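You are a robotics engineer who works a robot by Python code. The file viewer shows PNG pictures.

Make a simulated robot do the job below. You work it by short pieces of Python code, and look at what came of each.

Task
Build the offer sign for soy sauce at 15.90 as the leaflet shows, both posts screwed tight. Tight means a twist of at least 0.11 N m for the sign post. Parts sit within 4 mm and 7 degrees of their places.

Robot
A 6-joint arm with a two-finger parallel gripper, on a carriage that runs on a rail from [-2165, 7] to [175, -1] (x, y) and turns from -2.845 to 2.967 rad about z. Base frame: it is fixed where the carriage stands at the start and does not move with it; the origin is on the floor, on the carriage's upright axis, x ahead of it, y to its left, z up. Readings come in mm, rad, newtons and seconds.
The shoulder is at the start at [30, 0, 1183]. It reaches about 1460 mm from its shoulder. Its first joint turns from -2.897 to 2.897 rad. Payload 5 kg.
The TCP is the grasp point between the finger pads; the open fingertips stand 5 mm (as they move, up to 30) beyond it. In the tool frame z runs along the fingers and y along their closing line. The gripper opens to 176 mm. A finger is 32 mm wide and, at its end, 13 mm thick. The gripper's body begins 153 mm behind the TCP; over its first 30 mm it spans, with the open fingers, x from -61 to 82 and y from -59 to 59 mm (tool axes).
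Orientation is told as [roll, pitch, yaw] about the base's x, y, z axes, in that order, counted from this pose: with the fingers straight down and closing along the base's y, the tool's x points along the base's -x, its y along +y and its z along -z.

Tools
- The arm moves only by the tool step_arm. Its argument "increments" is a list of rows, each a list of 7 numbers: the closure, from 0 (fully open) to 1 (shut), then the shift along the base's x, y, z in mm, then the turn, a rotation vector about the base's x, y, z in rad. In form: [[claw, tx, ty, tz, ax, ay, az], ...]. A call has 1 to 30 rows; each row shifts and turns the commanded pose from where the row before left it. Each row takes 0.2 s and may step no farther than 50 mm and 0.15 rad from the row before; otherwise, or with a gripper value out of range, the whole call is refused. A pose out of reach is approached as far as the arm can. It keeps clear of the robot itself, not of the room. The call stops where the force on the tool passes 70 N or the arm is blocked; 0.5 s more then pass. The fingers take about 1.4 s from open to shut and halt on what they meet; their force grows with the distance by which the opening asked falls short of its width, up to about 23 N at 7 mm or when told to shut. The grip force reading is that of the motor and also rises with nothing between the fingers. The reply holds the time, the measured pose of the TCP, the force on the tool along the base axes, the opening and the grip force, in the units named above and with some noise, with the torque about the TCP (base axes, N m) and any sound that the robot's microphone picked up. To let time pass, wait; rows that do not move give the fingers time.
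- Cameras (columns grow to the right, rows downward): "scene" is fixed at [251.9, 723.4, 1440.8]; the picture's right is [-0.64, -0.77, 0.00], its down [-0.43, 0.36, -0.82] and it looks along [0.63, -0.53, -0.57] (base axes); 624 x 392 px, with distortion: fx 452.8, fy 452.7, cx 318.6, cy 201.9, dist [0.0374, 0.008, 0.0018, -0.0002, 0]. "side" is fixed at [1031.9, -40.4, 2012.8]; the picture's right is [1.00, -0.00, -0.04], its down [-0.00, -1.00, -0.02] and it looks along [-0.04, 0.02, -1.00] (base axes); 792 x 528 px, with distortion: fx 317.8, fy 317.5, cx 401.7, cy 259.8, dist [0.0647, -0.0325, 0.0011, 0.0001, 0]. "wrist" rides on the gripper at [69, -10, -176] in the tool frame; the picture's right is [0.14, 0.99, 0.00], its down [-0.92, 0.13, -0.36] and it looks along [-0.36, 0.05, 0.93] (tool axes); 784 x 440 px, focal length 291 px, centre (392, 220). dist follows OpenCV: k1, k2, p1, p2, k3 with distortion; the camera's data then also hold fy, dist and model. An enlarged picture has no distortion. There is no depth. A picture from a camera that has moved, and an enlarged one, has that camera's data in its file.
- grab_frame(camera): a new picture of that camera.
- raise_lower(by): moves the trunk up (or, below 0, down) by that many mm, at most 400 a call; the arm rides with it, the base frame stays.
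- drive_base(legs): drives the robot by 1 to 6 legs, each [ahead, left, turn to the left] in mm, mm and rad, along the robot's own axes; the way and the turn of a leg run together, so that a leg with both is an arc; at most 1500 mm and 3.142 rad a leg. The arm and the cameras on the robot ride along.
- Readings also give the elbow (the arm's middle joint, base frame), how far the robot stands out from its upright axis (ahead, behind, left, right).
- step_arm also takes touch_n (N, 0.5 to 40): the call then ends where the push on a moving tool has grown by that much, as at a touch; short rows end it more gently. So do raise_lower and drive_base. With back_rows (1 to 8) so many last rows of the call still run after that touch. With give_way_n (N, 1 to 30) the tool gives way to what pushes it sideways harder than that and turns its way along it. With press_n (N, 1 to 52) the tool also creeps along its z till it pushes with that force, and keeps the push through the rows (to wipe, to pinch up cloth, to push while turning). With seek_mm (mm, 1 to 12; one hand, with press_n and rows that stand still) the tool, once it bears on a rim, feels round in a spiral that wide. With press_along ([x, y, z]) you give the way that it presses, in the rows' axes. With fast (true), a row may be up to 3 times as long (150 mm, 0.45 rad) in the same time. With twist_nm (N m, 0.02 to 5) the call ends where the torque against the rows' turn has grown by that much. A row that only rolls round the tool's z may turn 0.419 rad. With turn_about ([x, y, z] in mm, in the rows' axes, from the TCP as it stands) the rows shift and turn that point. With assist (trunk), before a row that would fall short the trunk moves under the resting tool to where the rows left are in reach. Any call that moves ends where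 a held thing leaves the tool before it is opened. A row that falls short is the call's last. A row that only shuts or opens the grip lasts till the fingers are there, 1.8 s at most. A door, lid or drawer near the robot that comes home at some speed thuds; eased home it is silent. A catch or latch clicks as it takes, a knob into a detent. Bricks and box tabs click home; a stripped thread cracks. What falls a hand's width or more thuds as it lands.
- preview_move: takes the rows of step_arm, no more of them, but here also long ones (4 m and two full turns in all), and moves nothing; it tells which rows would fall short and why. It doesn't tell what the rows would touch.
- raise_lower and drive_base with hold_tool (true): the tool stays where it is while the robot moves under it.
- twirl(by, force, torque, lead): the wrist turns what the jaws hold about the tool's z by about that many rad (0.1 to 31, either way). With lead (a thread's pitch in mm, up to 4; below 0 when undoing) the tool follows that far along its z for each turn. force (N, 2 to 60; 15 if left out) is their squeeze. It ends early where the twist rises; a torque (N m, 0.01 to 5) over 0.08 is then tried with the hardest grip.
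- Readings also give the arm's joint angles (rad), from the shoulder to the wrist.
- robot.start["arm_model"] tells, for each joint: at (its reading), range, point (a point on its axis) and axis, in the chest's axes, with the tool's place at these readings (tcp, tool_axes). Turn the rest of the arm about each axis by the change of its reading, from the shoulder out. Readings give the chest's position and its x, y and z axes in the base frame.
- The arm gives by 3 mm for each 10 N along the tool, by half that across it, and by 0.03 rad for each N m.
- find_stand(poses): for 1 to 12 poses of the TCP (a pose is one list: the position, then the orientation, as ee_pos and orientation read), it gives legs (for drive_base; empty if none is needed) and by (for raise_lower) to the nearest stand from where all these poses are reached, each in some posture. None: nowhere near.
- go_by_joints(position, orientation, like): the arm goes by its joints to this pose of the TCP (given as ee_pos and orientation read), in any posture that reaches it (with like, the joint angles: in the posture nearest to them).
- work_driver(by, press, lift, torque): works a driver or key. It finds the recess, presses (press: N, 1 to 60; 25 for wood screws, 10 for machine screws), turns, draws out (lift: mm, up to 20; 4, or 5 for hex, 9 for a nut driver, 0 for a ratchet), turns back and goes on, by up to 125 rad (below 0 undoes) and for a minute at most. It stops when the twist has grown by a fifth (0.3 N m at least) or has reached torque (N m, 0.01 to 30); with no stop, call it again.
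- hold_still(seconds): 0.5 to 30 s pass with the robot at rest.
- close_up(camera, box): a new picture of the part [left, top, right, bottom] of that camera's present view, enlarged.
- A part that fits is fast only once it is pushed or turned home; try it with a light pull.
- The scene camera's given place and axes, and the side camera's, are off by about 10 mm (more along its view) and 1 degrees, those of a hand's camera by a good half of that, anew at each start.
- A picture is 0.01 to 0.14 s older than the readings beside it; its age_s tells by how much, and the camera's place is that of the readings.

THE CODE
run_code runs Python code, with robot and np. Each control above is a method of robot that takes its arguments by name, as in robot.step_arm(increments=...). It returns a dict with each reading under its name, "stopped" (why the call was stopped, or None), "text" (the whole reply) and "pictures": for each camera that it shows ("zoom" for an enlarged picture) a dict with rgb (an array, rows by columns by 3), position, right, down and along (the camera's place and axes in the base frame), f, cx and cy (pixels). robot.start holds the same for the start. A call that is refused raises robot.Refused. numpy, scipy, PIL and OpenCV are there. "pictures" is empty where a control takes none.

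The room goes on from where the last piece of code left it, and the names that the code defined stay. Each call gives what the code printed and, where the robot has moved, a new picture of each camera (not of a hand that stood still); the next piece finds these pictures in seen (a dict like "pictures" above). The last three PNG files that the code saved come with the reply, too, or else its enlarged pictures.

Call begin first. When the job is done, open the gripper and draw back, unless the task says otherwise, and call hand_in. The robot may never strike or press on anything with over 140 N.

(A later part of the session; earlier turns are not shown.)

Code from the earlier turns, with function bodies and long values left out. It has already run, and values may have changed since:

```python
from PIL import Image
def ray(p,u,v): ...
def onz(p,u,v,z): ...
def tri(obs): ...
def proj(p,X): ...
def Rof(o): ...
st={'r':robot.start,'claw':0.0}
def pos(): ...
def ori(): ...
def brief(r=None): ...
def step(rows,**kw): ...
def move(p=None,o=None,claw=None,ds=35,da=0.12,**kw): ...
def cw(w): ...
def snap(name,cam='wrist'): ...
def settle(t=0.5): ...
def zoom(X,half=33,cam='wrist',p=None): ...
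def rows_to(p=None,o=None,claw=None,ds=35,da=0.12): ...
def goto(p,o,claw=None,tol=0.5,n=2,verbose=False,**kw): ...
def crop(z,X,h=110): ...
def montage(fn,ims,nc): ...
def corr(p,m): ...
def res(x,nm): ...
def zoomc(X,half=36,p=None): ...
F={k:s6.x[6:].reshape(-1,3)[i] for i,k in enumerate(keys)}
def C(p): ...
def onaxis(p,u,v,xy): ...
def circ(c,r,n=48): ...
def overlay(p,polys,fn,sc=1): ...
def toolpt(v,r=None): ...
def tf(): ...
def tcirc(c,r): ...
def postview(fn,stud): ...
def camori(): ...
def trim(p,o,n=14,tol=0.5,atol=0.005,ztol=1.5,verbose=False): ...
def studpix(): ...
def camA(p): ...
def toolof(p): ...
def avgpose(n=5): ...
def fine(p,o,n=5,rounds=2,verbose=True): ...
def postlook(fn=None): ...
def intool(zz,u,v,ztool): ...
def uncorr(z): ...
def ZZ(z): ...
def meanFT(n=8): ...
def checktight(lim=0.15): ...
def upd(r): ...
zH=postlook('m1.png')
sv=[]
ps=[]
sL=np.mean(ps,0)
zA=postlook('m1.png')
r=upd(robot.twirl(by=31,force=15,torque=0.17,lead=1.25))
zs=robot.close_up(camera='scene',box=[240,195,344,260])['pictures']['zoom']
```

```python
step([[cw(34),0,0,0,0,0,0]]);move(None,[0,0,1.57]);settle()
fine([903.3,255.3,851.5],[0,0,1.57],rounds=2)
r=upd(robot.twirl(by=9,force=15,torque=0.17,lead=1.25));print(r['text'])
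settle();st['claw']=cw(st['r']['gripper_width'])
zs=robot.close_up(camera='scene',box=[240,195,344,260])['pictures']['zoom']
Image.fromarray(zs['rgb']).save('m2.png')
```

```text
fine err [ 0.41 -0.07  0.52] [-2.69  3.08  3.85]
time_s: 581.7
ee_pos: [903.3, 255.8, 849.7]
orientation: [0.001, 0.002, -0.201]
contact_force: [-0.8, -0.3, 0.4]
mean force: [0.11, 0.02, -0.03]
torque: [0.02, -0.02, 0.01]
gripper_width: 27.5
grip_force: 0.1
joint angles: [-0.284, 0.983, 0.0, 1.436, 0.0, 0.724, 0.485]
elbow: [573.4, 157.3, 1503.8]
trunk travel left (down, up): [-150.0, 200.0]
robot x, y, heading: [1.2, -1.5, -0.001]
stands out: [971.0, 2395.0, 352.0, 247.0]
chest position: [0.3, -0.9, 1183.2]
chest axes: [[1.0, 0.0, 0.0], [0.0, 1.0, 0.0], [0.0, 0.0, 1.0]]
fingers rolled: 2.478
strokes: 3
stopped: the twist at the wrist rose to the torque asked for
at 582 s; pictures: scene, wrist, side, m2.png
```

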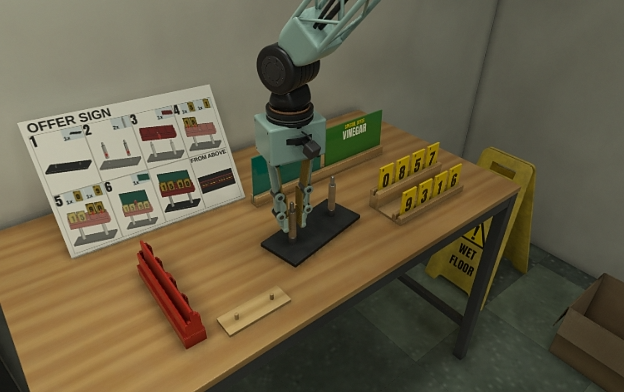

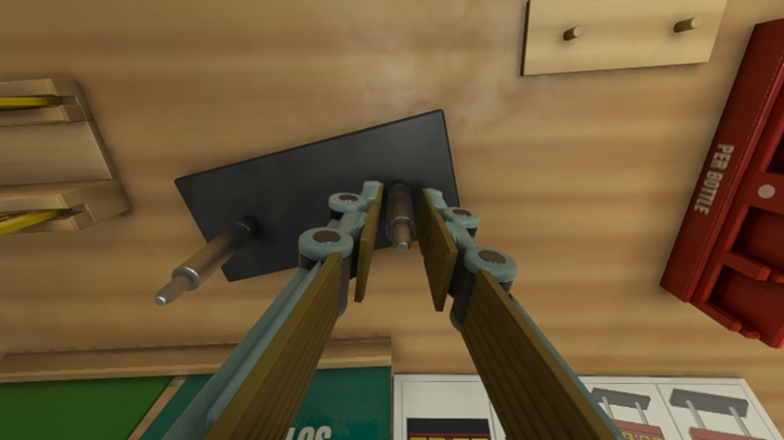

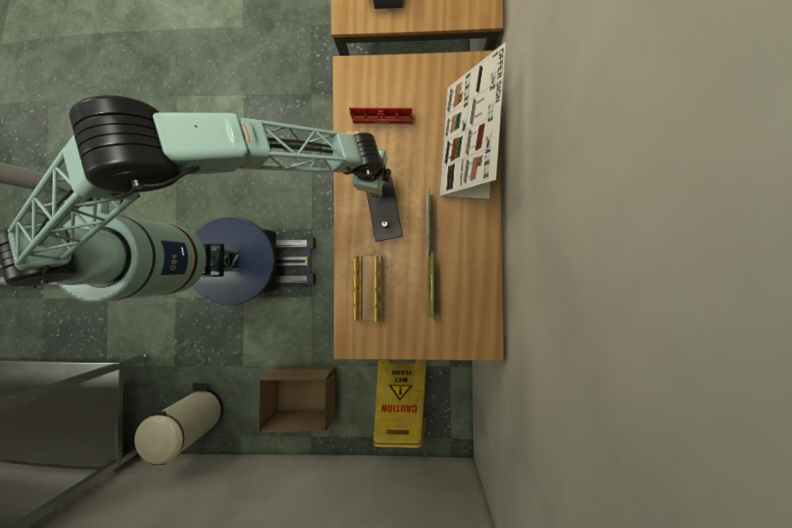

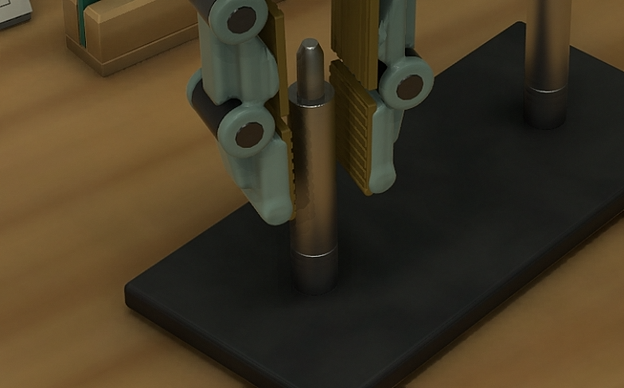

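```python
for th in (0.15,0.21):
    step([[1,0,0,0,0,0,0]]);settle();y0=ori()[2]
    r=step([[1,0,0,0,0,0,-0.025]]*6,twist_nm=th);print(th,r['stopped'],ori()[2]-y0,r['torque'],r['contact_force'])
    step([[cw(30),0,0,0,0,0,0]]);settle()
step([[cw(44),0,0,0,0,0,0]])
p=pos();move([p[0],p[1],950],None,ds=20);settle()
step([[0,0,0,0,0,0,0]])
RV={}
def rview(name,P,o,X,half):
    goto(P,o,n=0);z=C(zoomc(np.array(X,float),half));RV[name]=z;return z
Xr=[915,535,810]
rview('a',[915,500,930],[0,0,1.57],Xr,85)
rview('b',[915,570,930],[0,0,-1.57],Xr,85)
rview('c',[900,535,930],[0,0,0],Xr,130)
for i,k in enumerate('abc'): Image.fromarray(RV[k]['rgb']).resize((1568,880),Image.BICUBIC).save('m%d.png'%(i+1))
```

```text
0.15 stopped in row 3: the torque grew by the amount asked; the commanded pose is now the measured one -0.005999999999999978 [-0.02, -0.01, -0.04] [-0.3, -0.4, 0.3]
0.21 None -0.152 [0.02, -0.03, 0.1] [-0.4, -0.7, -2.4]
at 609 s; pictures: scene, wrist, side, m1.png, m2.png, m3.png
```

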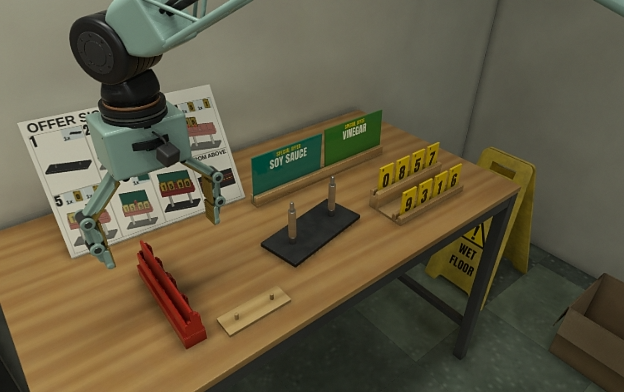

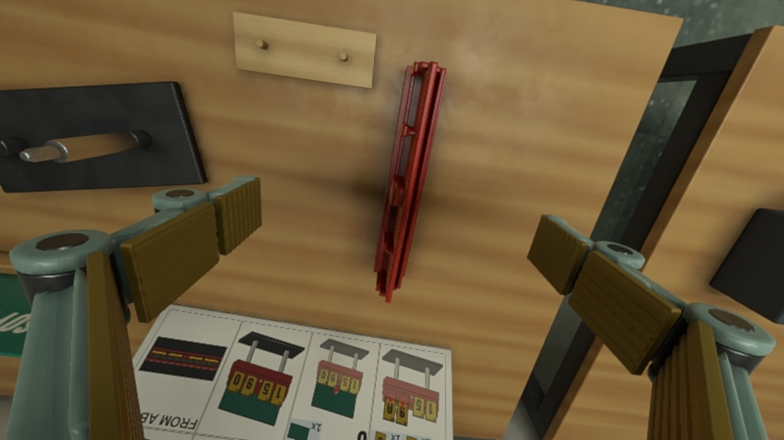

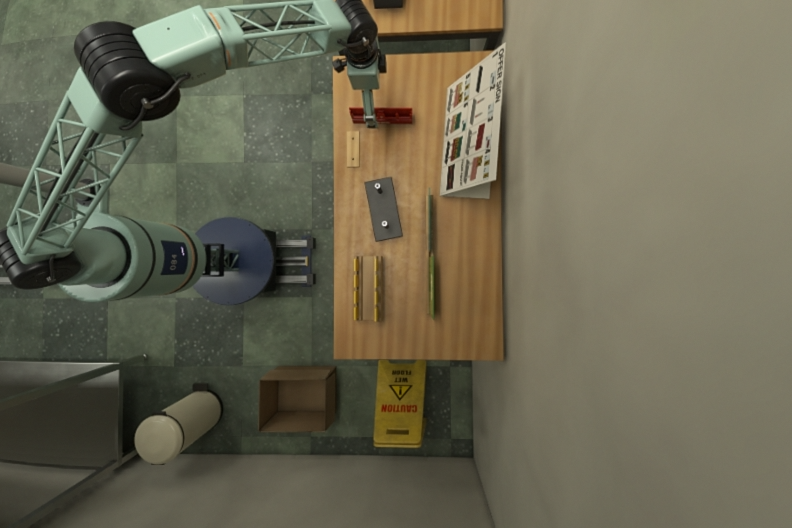

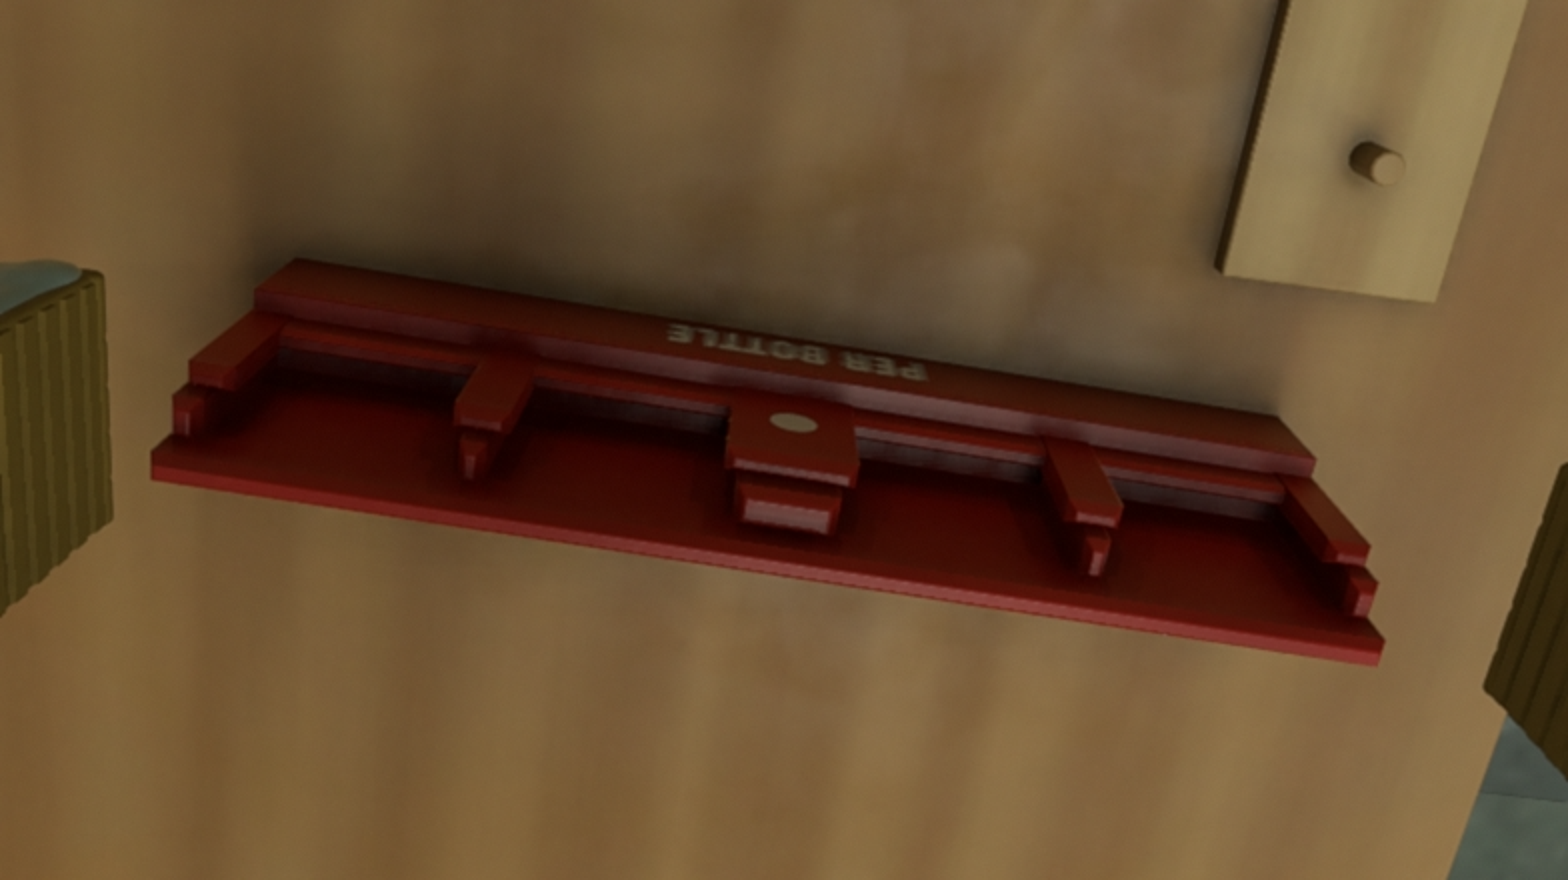

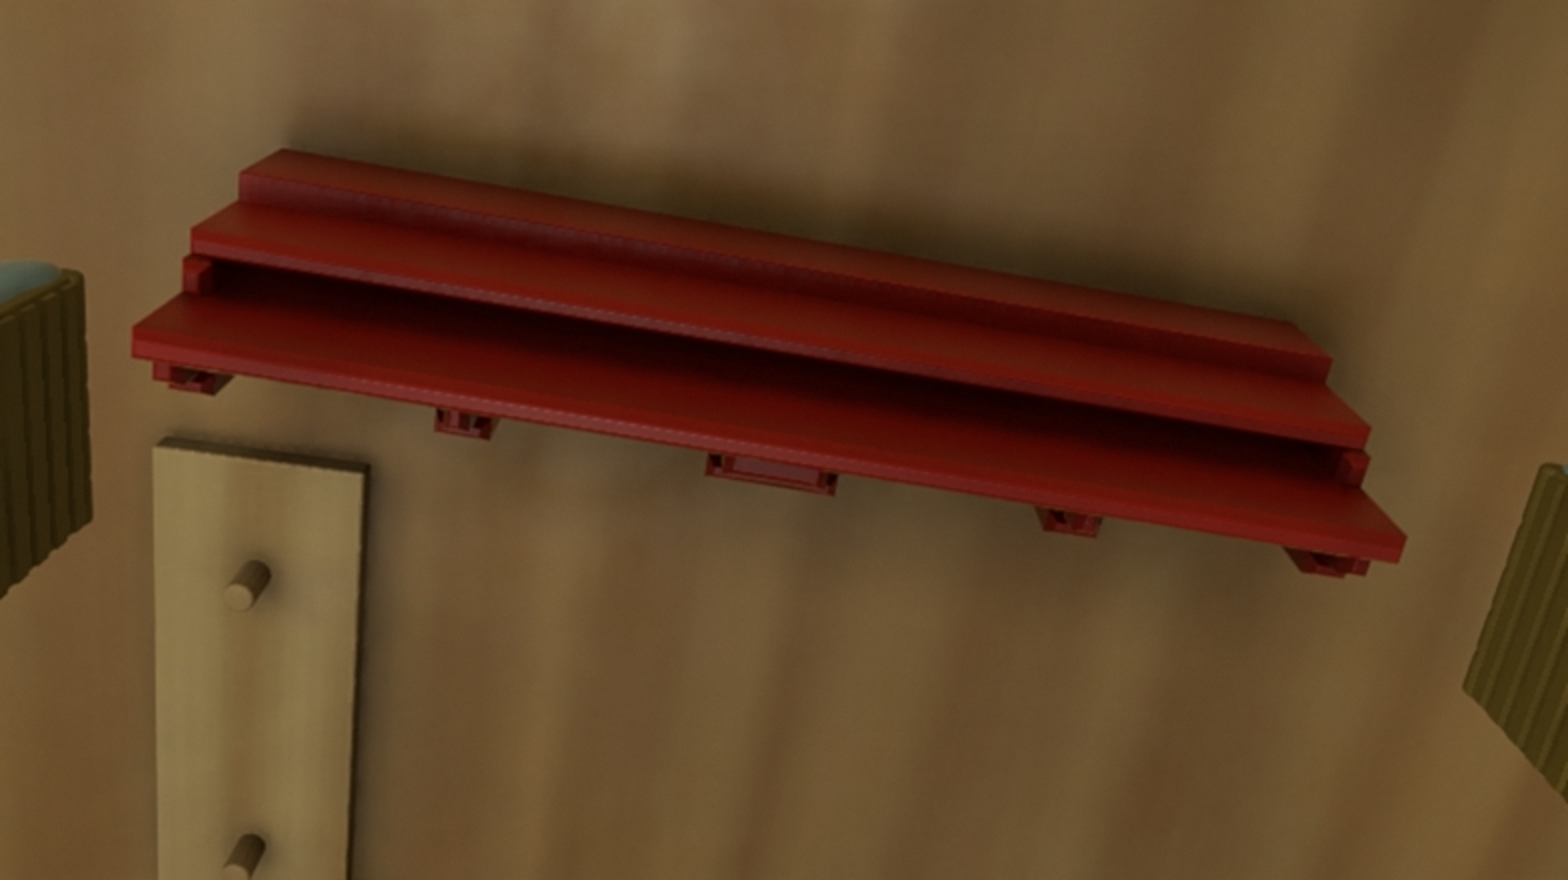

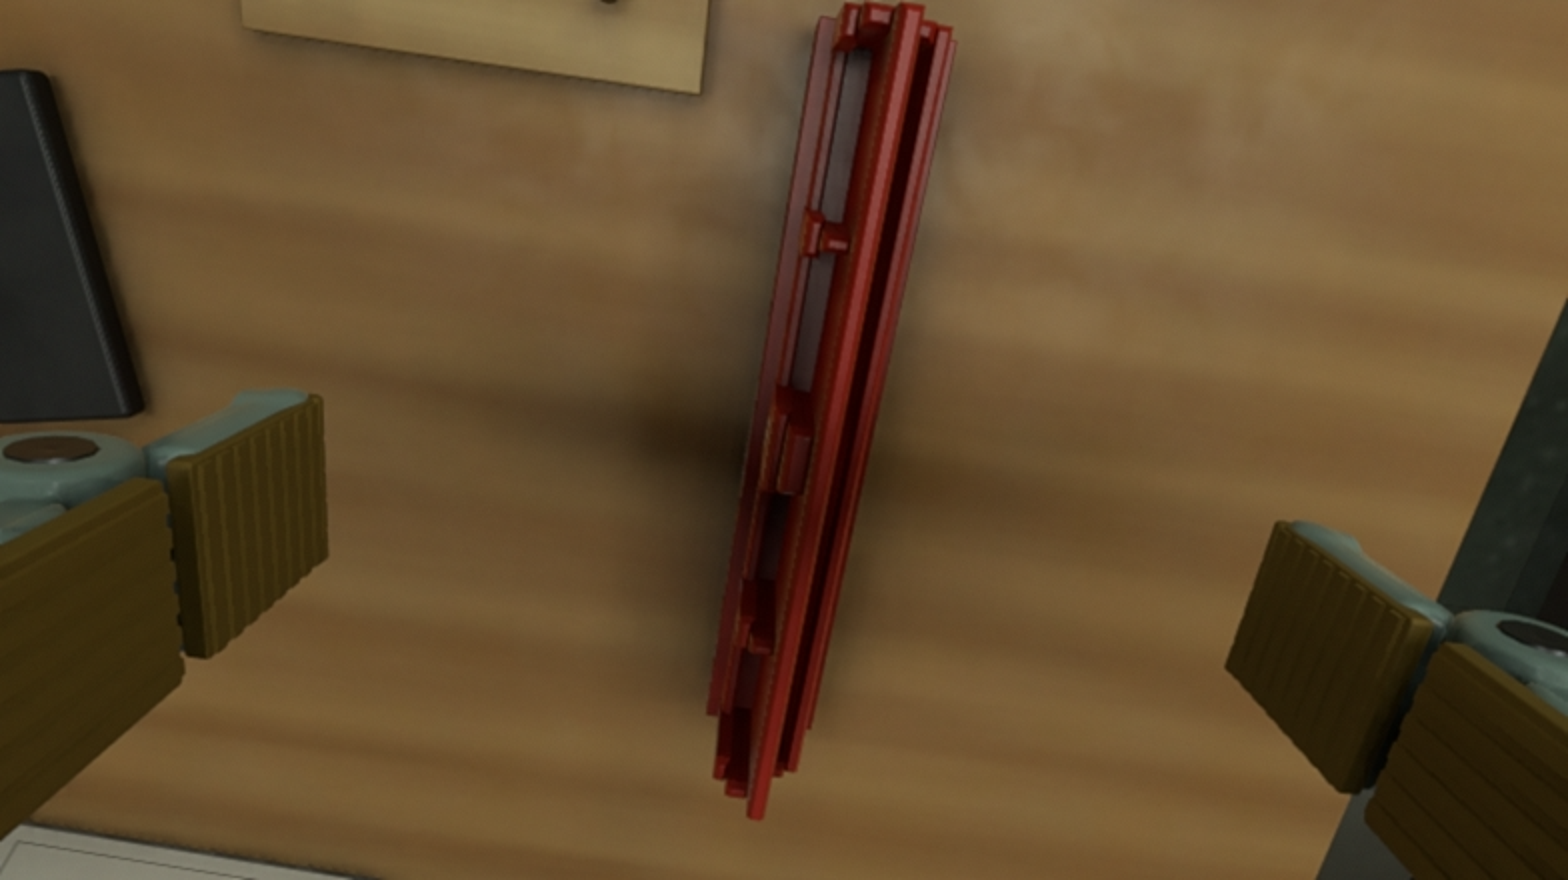

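```python
def T(*a): 
    X,e=tri([(RV[k],u/2-0.25,v/2-0.25) for k,u,v in a]);return X,e
print('mid top +x',T(('a',153,471),('b',1402,553),('c',756,817)))
print('mid top -x',T(('a',1380,657),('b',133,346),('c',911,6)))
print('base top front +x',T(('a',255,291),('c',708,714)))
print('base top front -x',T(('a',1314,458),('c',821,17)))
print('base top back +x',T(('b',1332,358),('c',811,728)))
print('base top back -x',T(('b',241,173),('c',956,42)))
print('back wall +x',T(('b',1367,437),('c',791,770)))
print('back wall -x',T(('b',192,243),('c',944,28)))
rview('d',[770,545,900],[0,-0.75,0],[800,535,805],50)
Image.fromarray(RV['d']['rgb']).resize((1568,880),Image.BICUBIC).save('m1.png')
```

```text
mid top +x (array([1029.38,  541.95,  846.35]), array([0.79, 0.51, 1.09]))
mid top -x (array([797.52, 549.39, 846.49]), array([1.02, 0.67, 1.31]))
base top front +x (array([1028.55,  522.52,  791.8 ]), array([0.76, 0.76]))
base top front -x (array([797.07, 530.16, 790.34]), array([0.84, 0.84]))
base top back +x (array([1031.98,  561.54,  786.07]), array([0.57, 0.57]))
base top back -x (array([797.14, 569.23, 787.98]), array([0.5, 0.5]))
back wall +x (array([1031.78,  553.44,  814.25]), array([0.71, 0.71]))
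back wall -x (array([797.17, 561.07, 816.44]), array([0.52, 0.52]))
at 612 s; pictures: scene, wrist, side, m1.png
```

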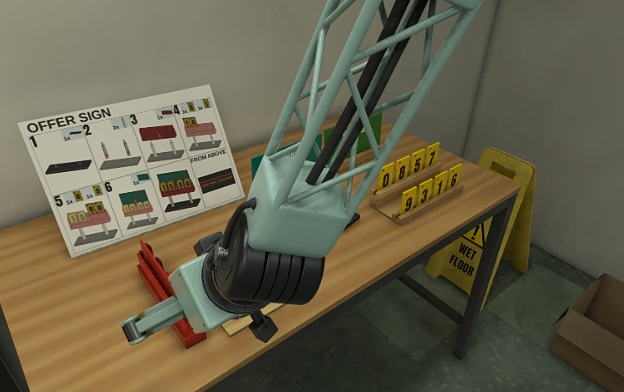

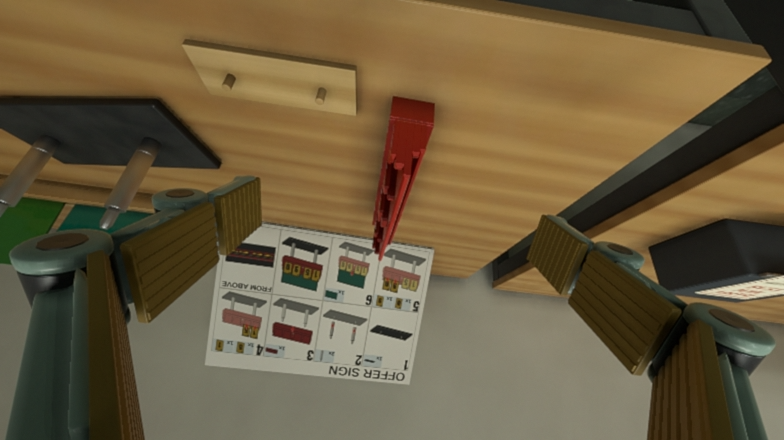

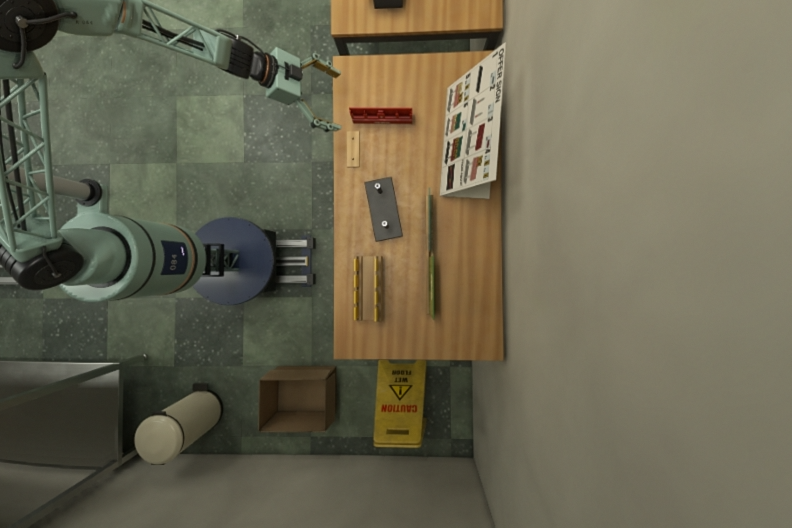

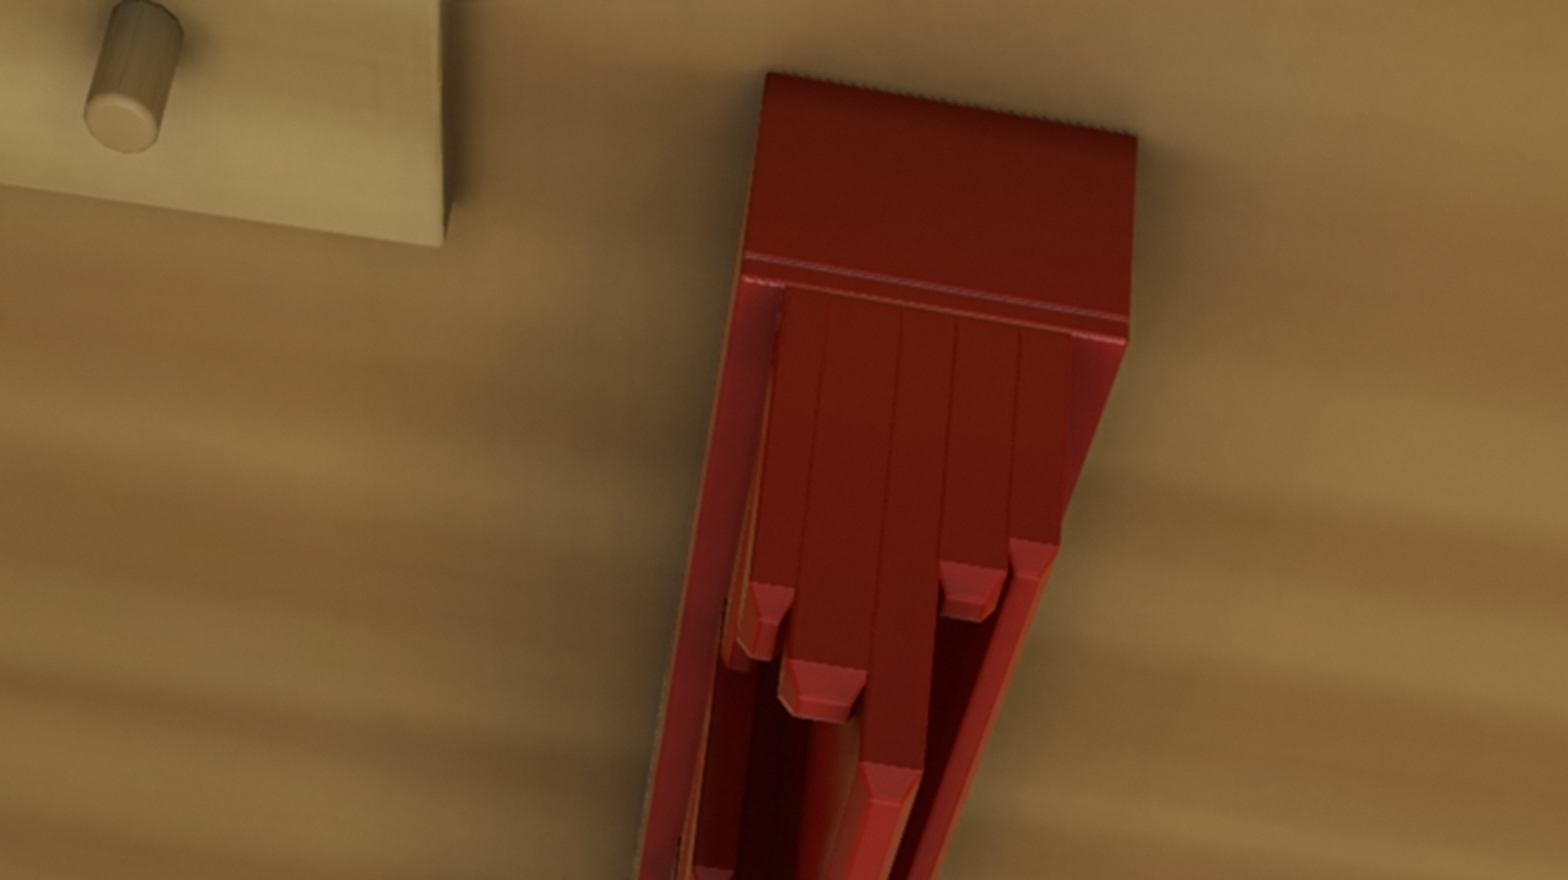

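```python
ang=-0.0322;ex=np.array([np.cos(ang),np.sin(ang),0]);ey=np.array([-np.sin(ang),np.cos(ang),0]);rc=np.array([913.6,545.8,0])
def onplane(p,u,v,P0,n):
    o,d=ray(p,u,v);return o+d*((P0-o)@n)/(d@n)
def loc(X): return np.array([(X-rc)@ex,(X-rc)@ey,X[2]])
for nm,u,v in [('bot front',767,72),('bot back',1137,136),('top front',742,278),('top back',1127,341),('l0',785,288),('l1',829,298),('l2',903,309),('l3',957,318),('l4',1020,328),('l5',1072,336),
  ('f0',751,583),('f1',795,588),('ftop',768,620),('d0',793,659),('d1',866,671),('dtop',827,697),('m0',861,762),('m1',921,770),('mtop',886,799),('s0',940,561),('s1',1006,571),('stop',969,595),('b0',1009,539),('b1',1058,546),('btop',1029,573)]:
    print(nm,loc(onplane(RV['d'],u/2-.25,v/2-.25,rc-116.3*ex,ex)))
print('front lips')
for u,v in [(189,364),(226,371),(454,412),(505,420),(727,452),(858,470),(1060,498),(1122,506),(1325,540),(1369,547),(794,422),(535,372),(735,400),(480,362),(283,325),(855,421),(1041,446),(1100,455),(1280,485)]:
    print((u,v),loc(onplane(RV['a'],u/2-.25,v/2-.25,rc-15.5*ey,ey)))
print('dividers')
for u,v in [(173,400),(205,404),(459,438),(490,442),(735,483),(842,497),(1080,530),(1112,535),(1345,577),(1377,582)]:
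    print((u,v),loc(onplane(RV['a'],u/2-.25,v/2-.25,rc-10.5*ey,ey)))
```

```text
bot front [-116.3   -20.93  759.42]
bot back [-116.3    18.84  759.31]
top front [-116.3   -20.75  788.14]
top back [-116.3    18.73  787.88]
l0 [-116.3   -16.35  788.5 ]
l1 [-116.3   -11.85  788.84]
l2 [-116.3    -4.31  788.64]
l3 [-116.3     1.22  788.63]
l4 [-116.3     7.69  788.55]
l5 [-116.3    13.06  788.45]
f0 [-116.3   -16.21  825.32]
f1 [-116.3   -12.04  825.08]
ftop [-116.3   -14.22  829.24]
d0 [-116.3   -11.5   833.19]
d1 [-116.3    -4.6   833.25]
dtop [-116.3    -7.98  836.83]
m0 [-116.3    -4.27  843.37]
m1 [-116.3     1.3   843.23]
mtop [-116.3    -1.68  846.93]
s0 [-116.3     1.49  819.22]
s1 [-116.3     7.93  819.14]
stop [-116.3     4.53  822.66]
b0 [-116.3     8.01  815.27]
b1 [-116.3    12.84  815.15]
btop [-116.3    10.17  818.94]
front lips
(189, 364) [115.22 -15.5  831.95]
(226, 371) [108.14 -15.5  832.6 ]
(454, 412) [ 64.95 -15.5  835.5 ]
(505, 420) [ 55.4  -15.5  835.55]
(727, 452) [ 13.46 -15.5  834.24]
(858, 470) [-11.83 -15.5  832.98]
(1060, 498) [-51.74 -15.5  831.13]
(1122, 506) [-64.29 -15.5  830.22]
(1325, 540) [-104.86  -15.5   831.54]
(1369, 547) [-113.77  -15.5   831.63]
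(794, 422) [  0.53 -15.5  811.2 ]
(535, 372) [ 54.5  -15.5  805.44]
(735, 400) [ 12.99 -15.5  803.23]
(480, 362) [ 65.99 -15.5  804.6 ]
(283, 325) [107.41 -15.5  800.82]
(855, 421) [-12.4  -15.5  804.57]
(1041, 446) [-52.61 -15.5  801.79]
(1100, 455) [-65.5 -15.5 801.6]
(1280, 485) [-104.76  -15.5   802.67]
dividers
(173, 400) [115.65 -10.5  838.54]
(205, 404) [109.97 -10.5  838.09]
(459, 438) [ 63.6  -10.5  835.53]
(490, 442) [ 57.83 -10.5  835.14]
(735, 483) [ 11.08 -10.5  836.75]
(842, 497) [ -9.54 -10.5  835.48]
(1080, 530) [-56.49 -10.5  833.55]
(1112, 535) [-62.85 -10.5  833.58]
(1345, 577) [-108.65  -10.5   836.71]
(1377, 582) [-115.09  -10.5   836.75]
at 612 s; pictures: none, as the robot has not moved
```

```python
goto([800,500,960],[0,0,0],n=0)
tL=np.array([903.3,255.4,885.]);tR=np.array([928.3,117.5,885.])
pv=[]
for P,yw in [([900,200,950],-1.39),([930,170,970],-1.39),([880,160,950],-1.39),([900,185,950],0.18),([960,185,950],0.18)]:
    goto(P,[0,0,yw],n=0)
    pv.append([zoomc(X,36) for X in (tL,tR)])
montage('m1.png',[crop(C(p[j]),X,125) if p[j] else np.zeros((250,250,3),np.uint8) for j,X in enumerate((tL,tR)) for p in pv],5)
```

```text
at 625 s; pictures: scene, wrist, side, m1.png
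```

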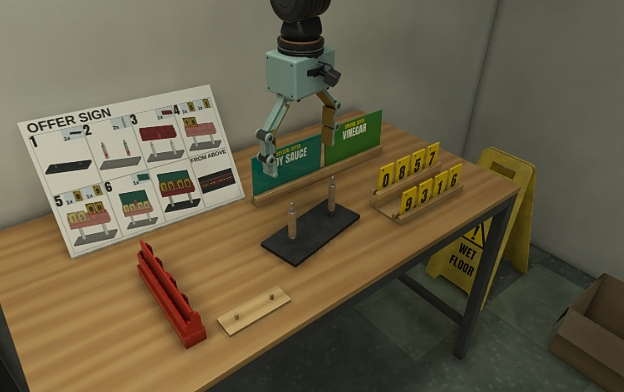

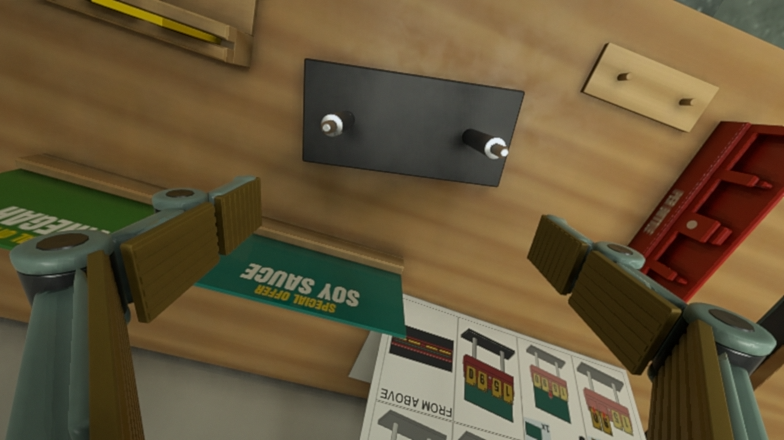

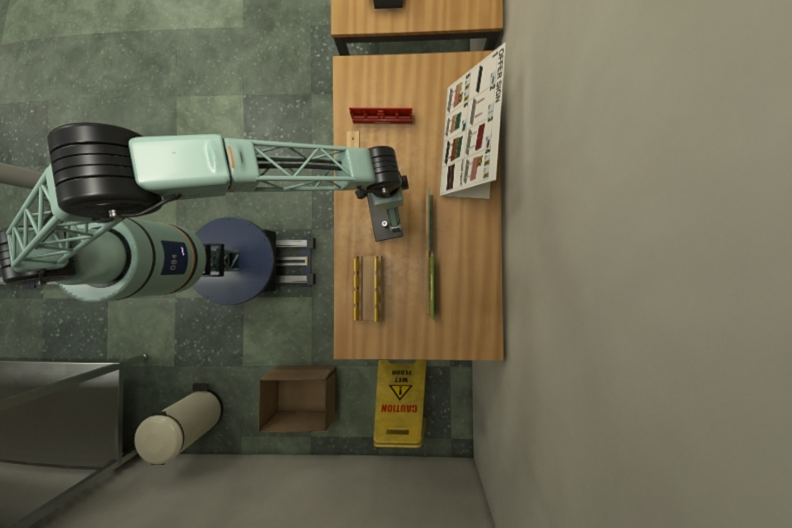

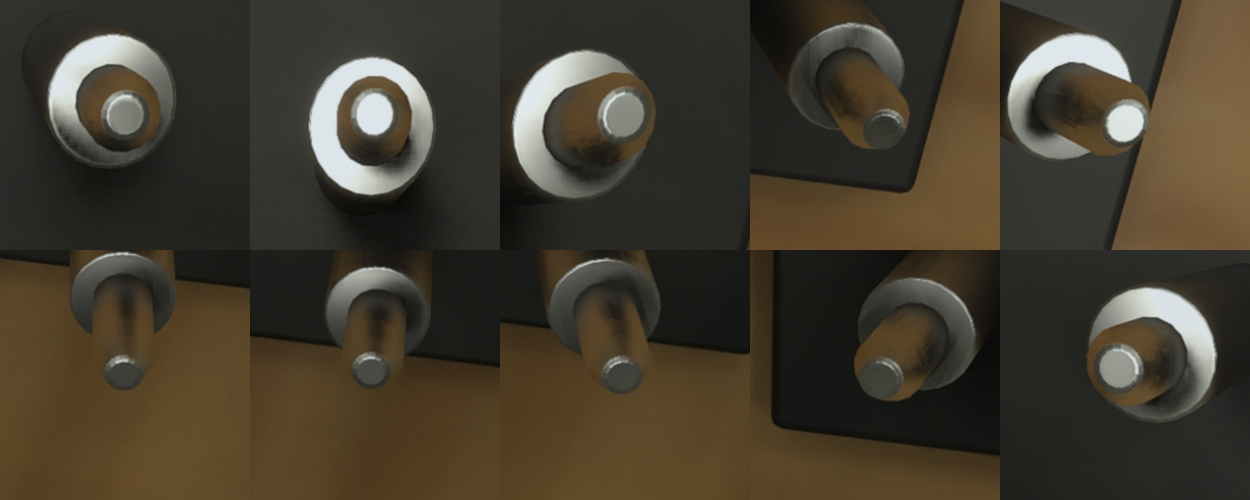

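```python
cl=[[(125,115),(374,114),(623,113),(883,129),(1125,123)],[(123,373),(371,371),(622,376),(880,379),(1119,368)]]
tips=[]
for j,X in enumerate((tL,tR)):
    ob=[]
    for p,(u,v) in zip(pv,cl[j]):
        z=C(p[j]);c=proj(z,X).astype(int);ob.append((z,c[0]-125+u%250,c[1]-125+v%250))
    t,e=tri(ob);tips.append(t);print(t,e)
d=tips[0]-tips[1];print(np.linalg.norm(d[:2]),np.arctan2(d[1],d[0]),(tips[0]+tips[1])/2)
gc=rc-0.6*ey
goto([gc[0],gc[1],950],[0,0,ang],claw=cw(66),n=0)
goto([gc[0],gc[1],890],[0,0,ang],n=0)
fine([gc[0],gc[1],890],[0,0,ang],rounds=1)
r=move([gc[0],gc[1],798],None,ds=10,touch_n=6);brief()
fine([gc[0],gc[1],797],[0,0,ang],rounds=1)
zr=robot.close_up(camera='wrist',box=[100,0,700,440])['pictures']['zoom']
Image.fromarray(zr['rgb']).save('m1.png')
zs=robot.close_up(camera='scene',box=[100,230,260,355])['pictures']['zoom']
Image.fromarray(zs['rgb']).save('m2.png')
```

```text
[902.99 256.51 884.08] [0.17 0.42 0.29 0.89 0.9 ]
[927.79 117.58 885.28] [0.28 0.58 0.29 0.9  1.04]
141.11736891315476 1.7474116299523732 [915.39 187.05 884.68]
  fine err [ 1.87 -0.46  0.6 ] [-1.06  1.25 -0.82]
STOPPED stopped in row 4: the force on the tool changed by as much as was asked; the commanded pose now lies on the row's line, as far along as the tool got
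t 637.3 pos [914.4, 544.8, 865.8] ori [-0.001, -0.001, -0.031] F [0.3, 1.1, 1.1] T [-0.04, 0.01, 0.0] w 66.0 gf 0.1 stop stopped in row 4: the force on the tool changed by as much as was asked; the commanded pose now lies on the row's line, as far along as the tool got
  fine err [ -0.27   0.39 -69.04] [-1.03  1.   -0.89]
Traceback (most recent call last):
  File "code41", line 15, in <module>
    fine([gc[0],gc[1],797],[0,0,ang],rounds=1)
    ~~~~^^^^^^^^^^^^^^^^^^^^^^^^^^^^^^^^^^^^^^
  File "code21", line 23, in fine
    assert np.linalg.norm(e)<15 and np.linalg.norm(rv)<0.08,(e,rv)
           ^^^^^^^^^^^^^^^^^^^^^^^^^^^^^^^^^^^^^^^^^^^^^^^^
AssertionError: (array([ -0.27,   0.39, -69.04]), array([-0.,  0., -0.]))
at 642 s; pictures: scene, wrist, side
```

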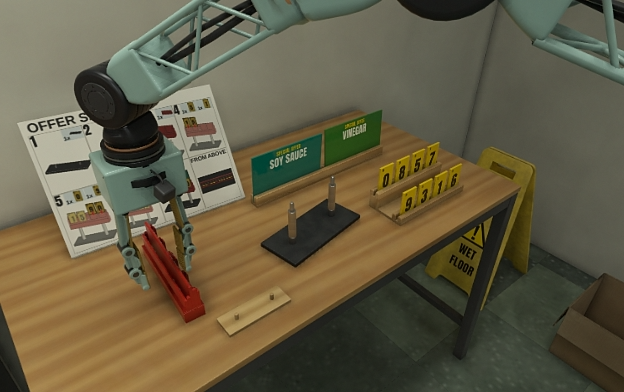

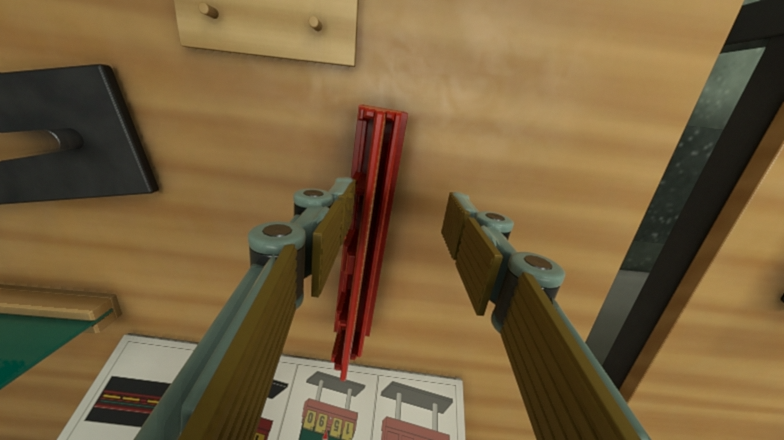

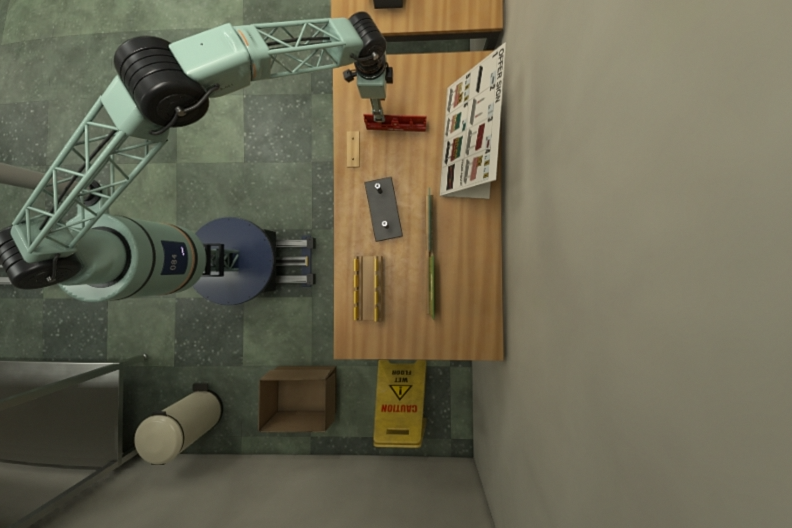

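```python
p=pos();move([p[0],p[1],935],None,ds=15);settle();brief()
step([[0,0,0,0,0,0,0]])
Xr=[970,518,810]
rview('a',[965,475,935],[0,0,1.57],Xr,85)
rview('b',[965,545,935],[0,0,-1.57],Xr,85)
rview('c',[950,515,950],[0,0,0],Xr,130)
for i,k in enumerate('abc'): Image.fromarray(RV[k]['rgb']).resize((1568,880),Image.BICUBIC).save('m%d.png'%(i+1))
```

```text
t 643.8 pos [914.8, 546.8, 936.1] ori [0.001, -0.001, -0.031] F [-0.2, 0.2, 0.7] T [-0.01, 0.0, -0.01] w 66.0 gf 0.0 stop None
at 659 s; pictures: scene, wrist, side, m1.png, m2.png, m3.png
```

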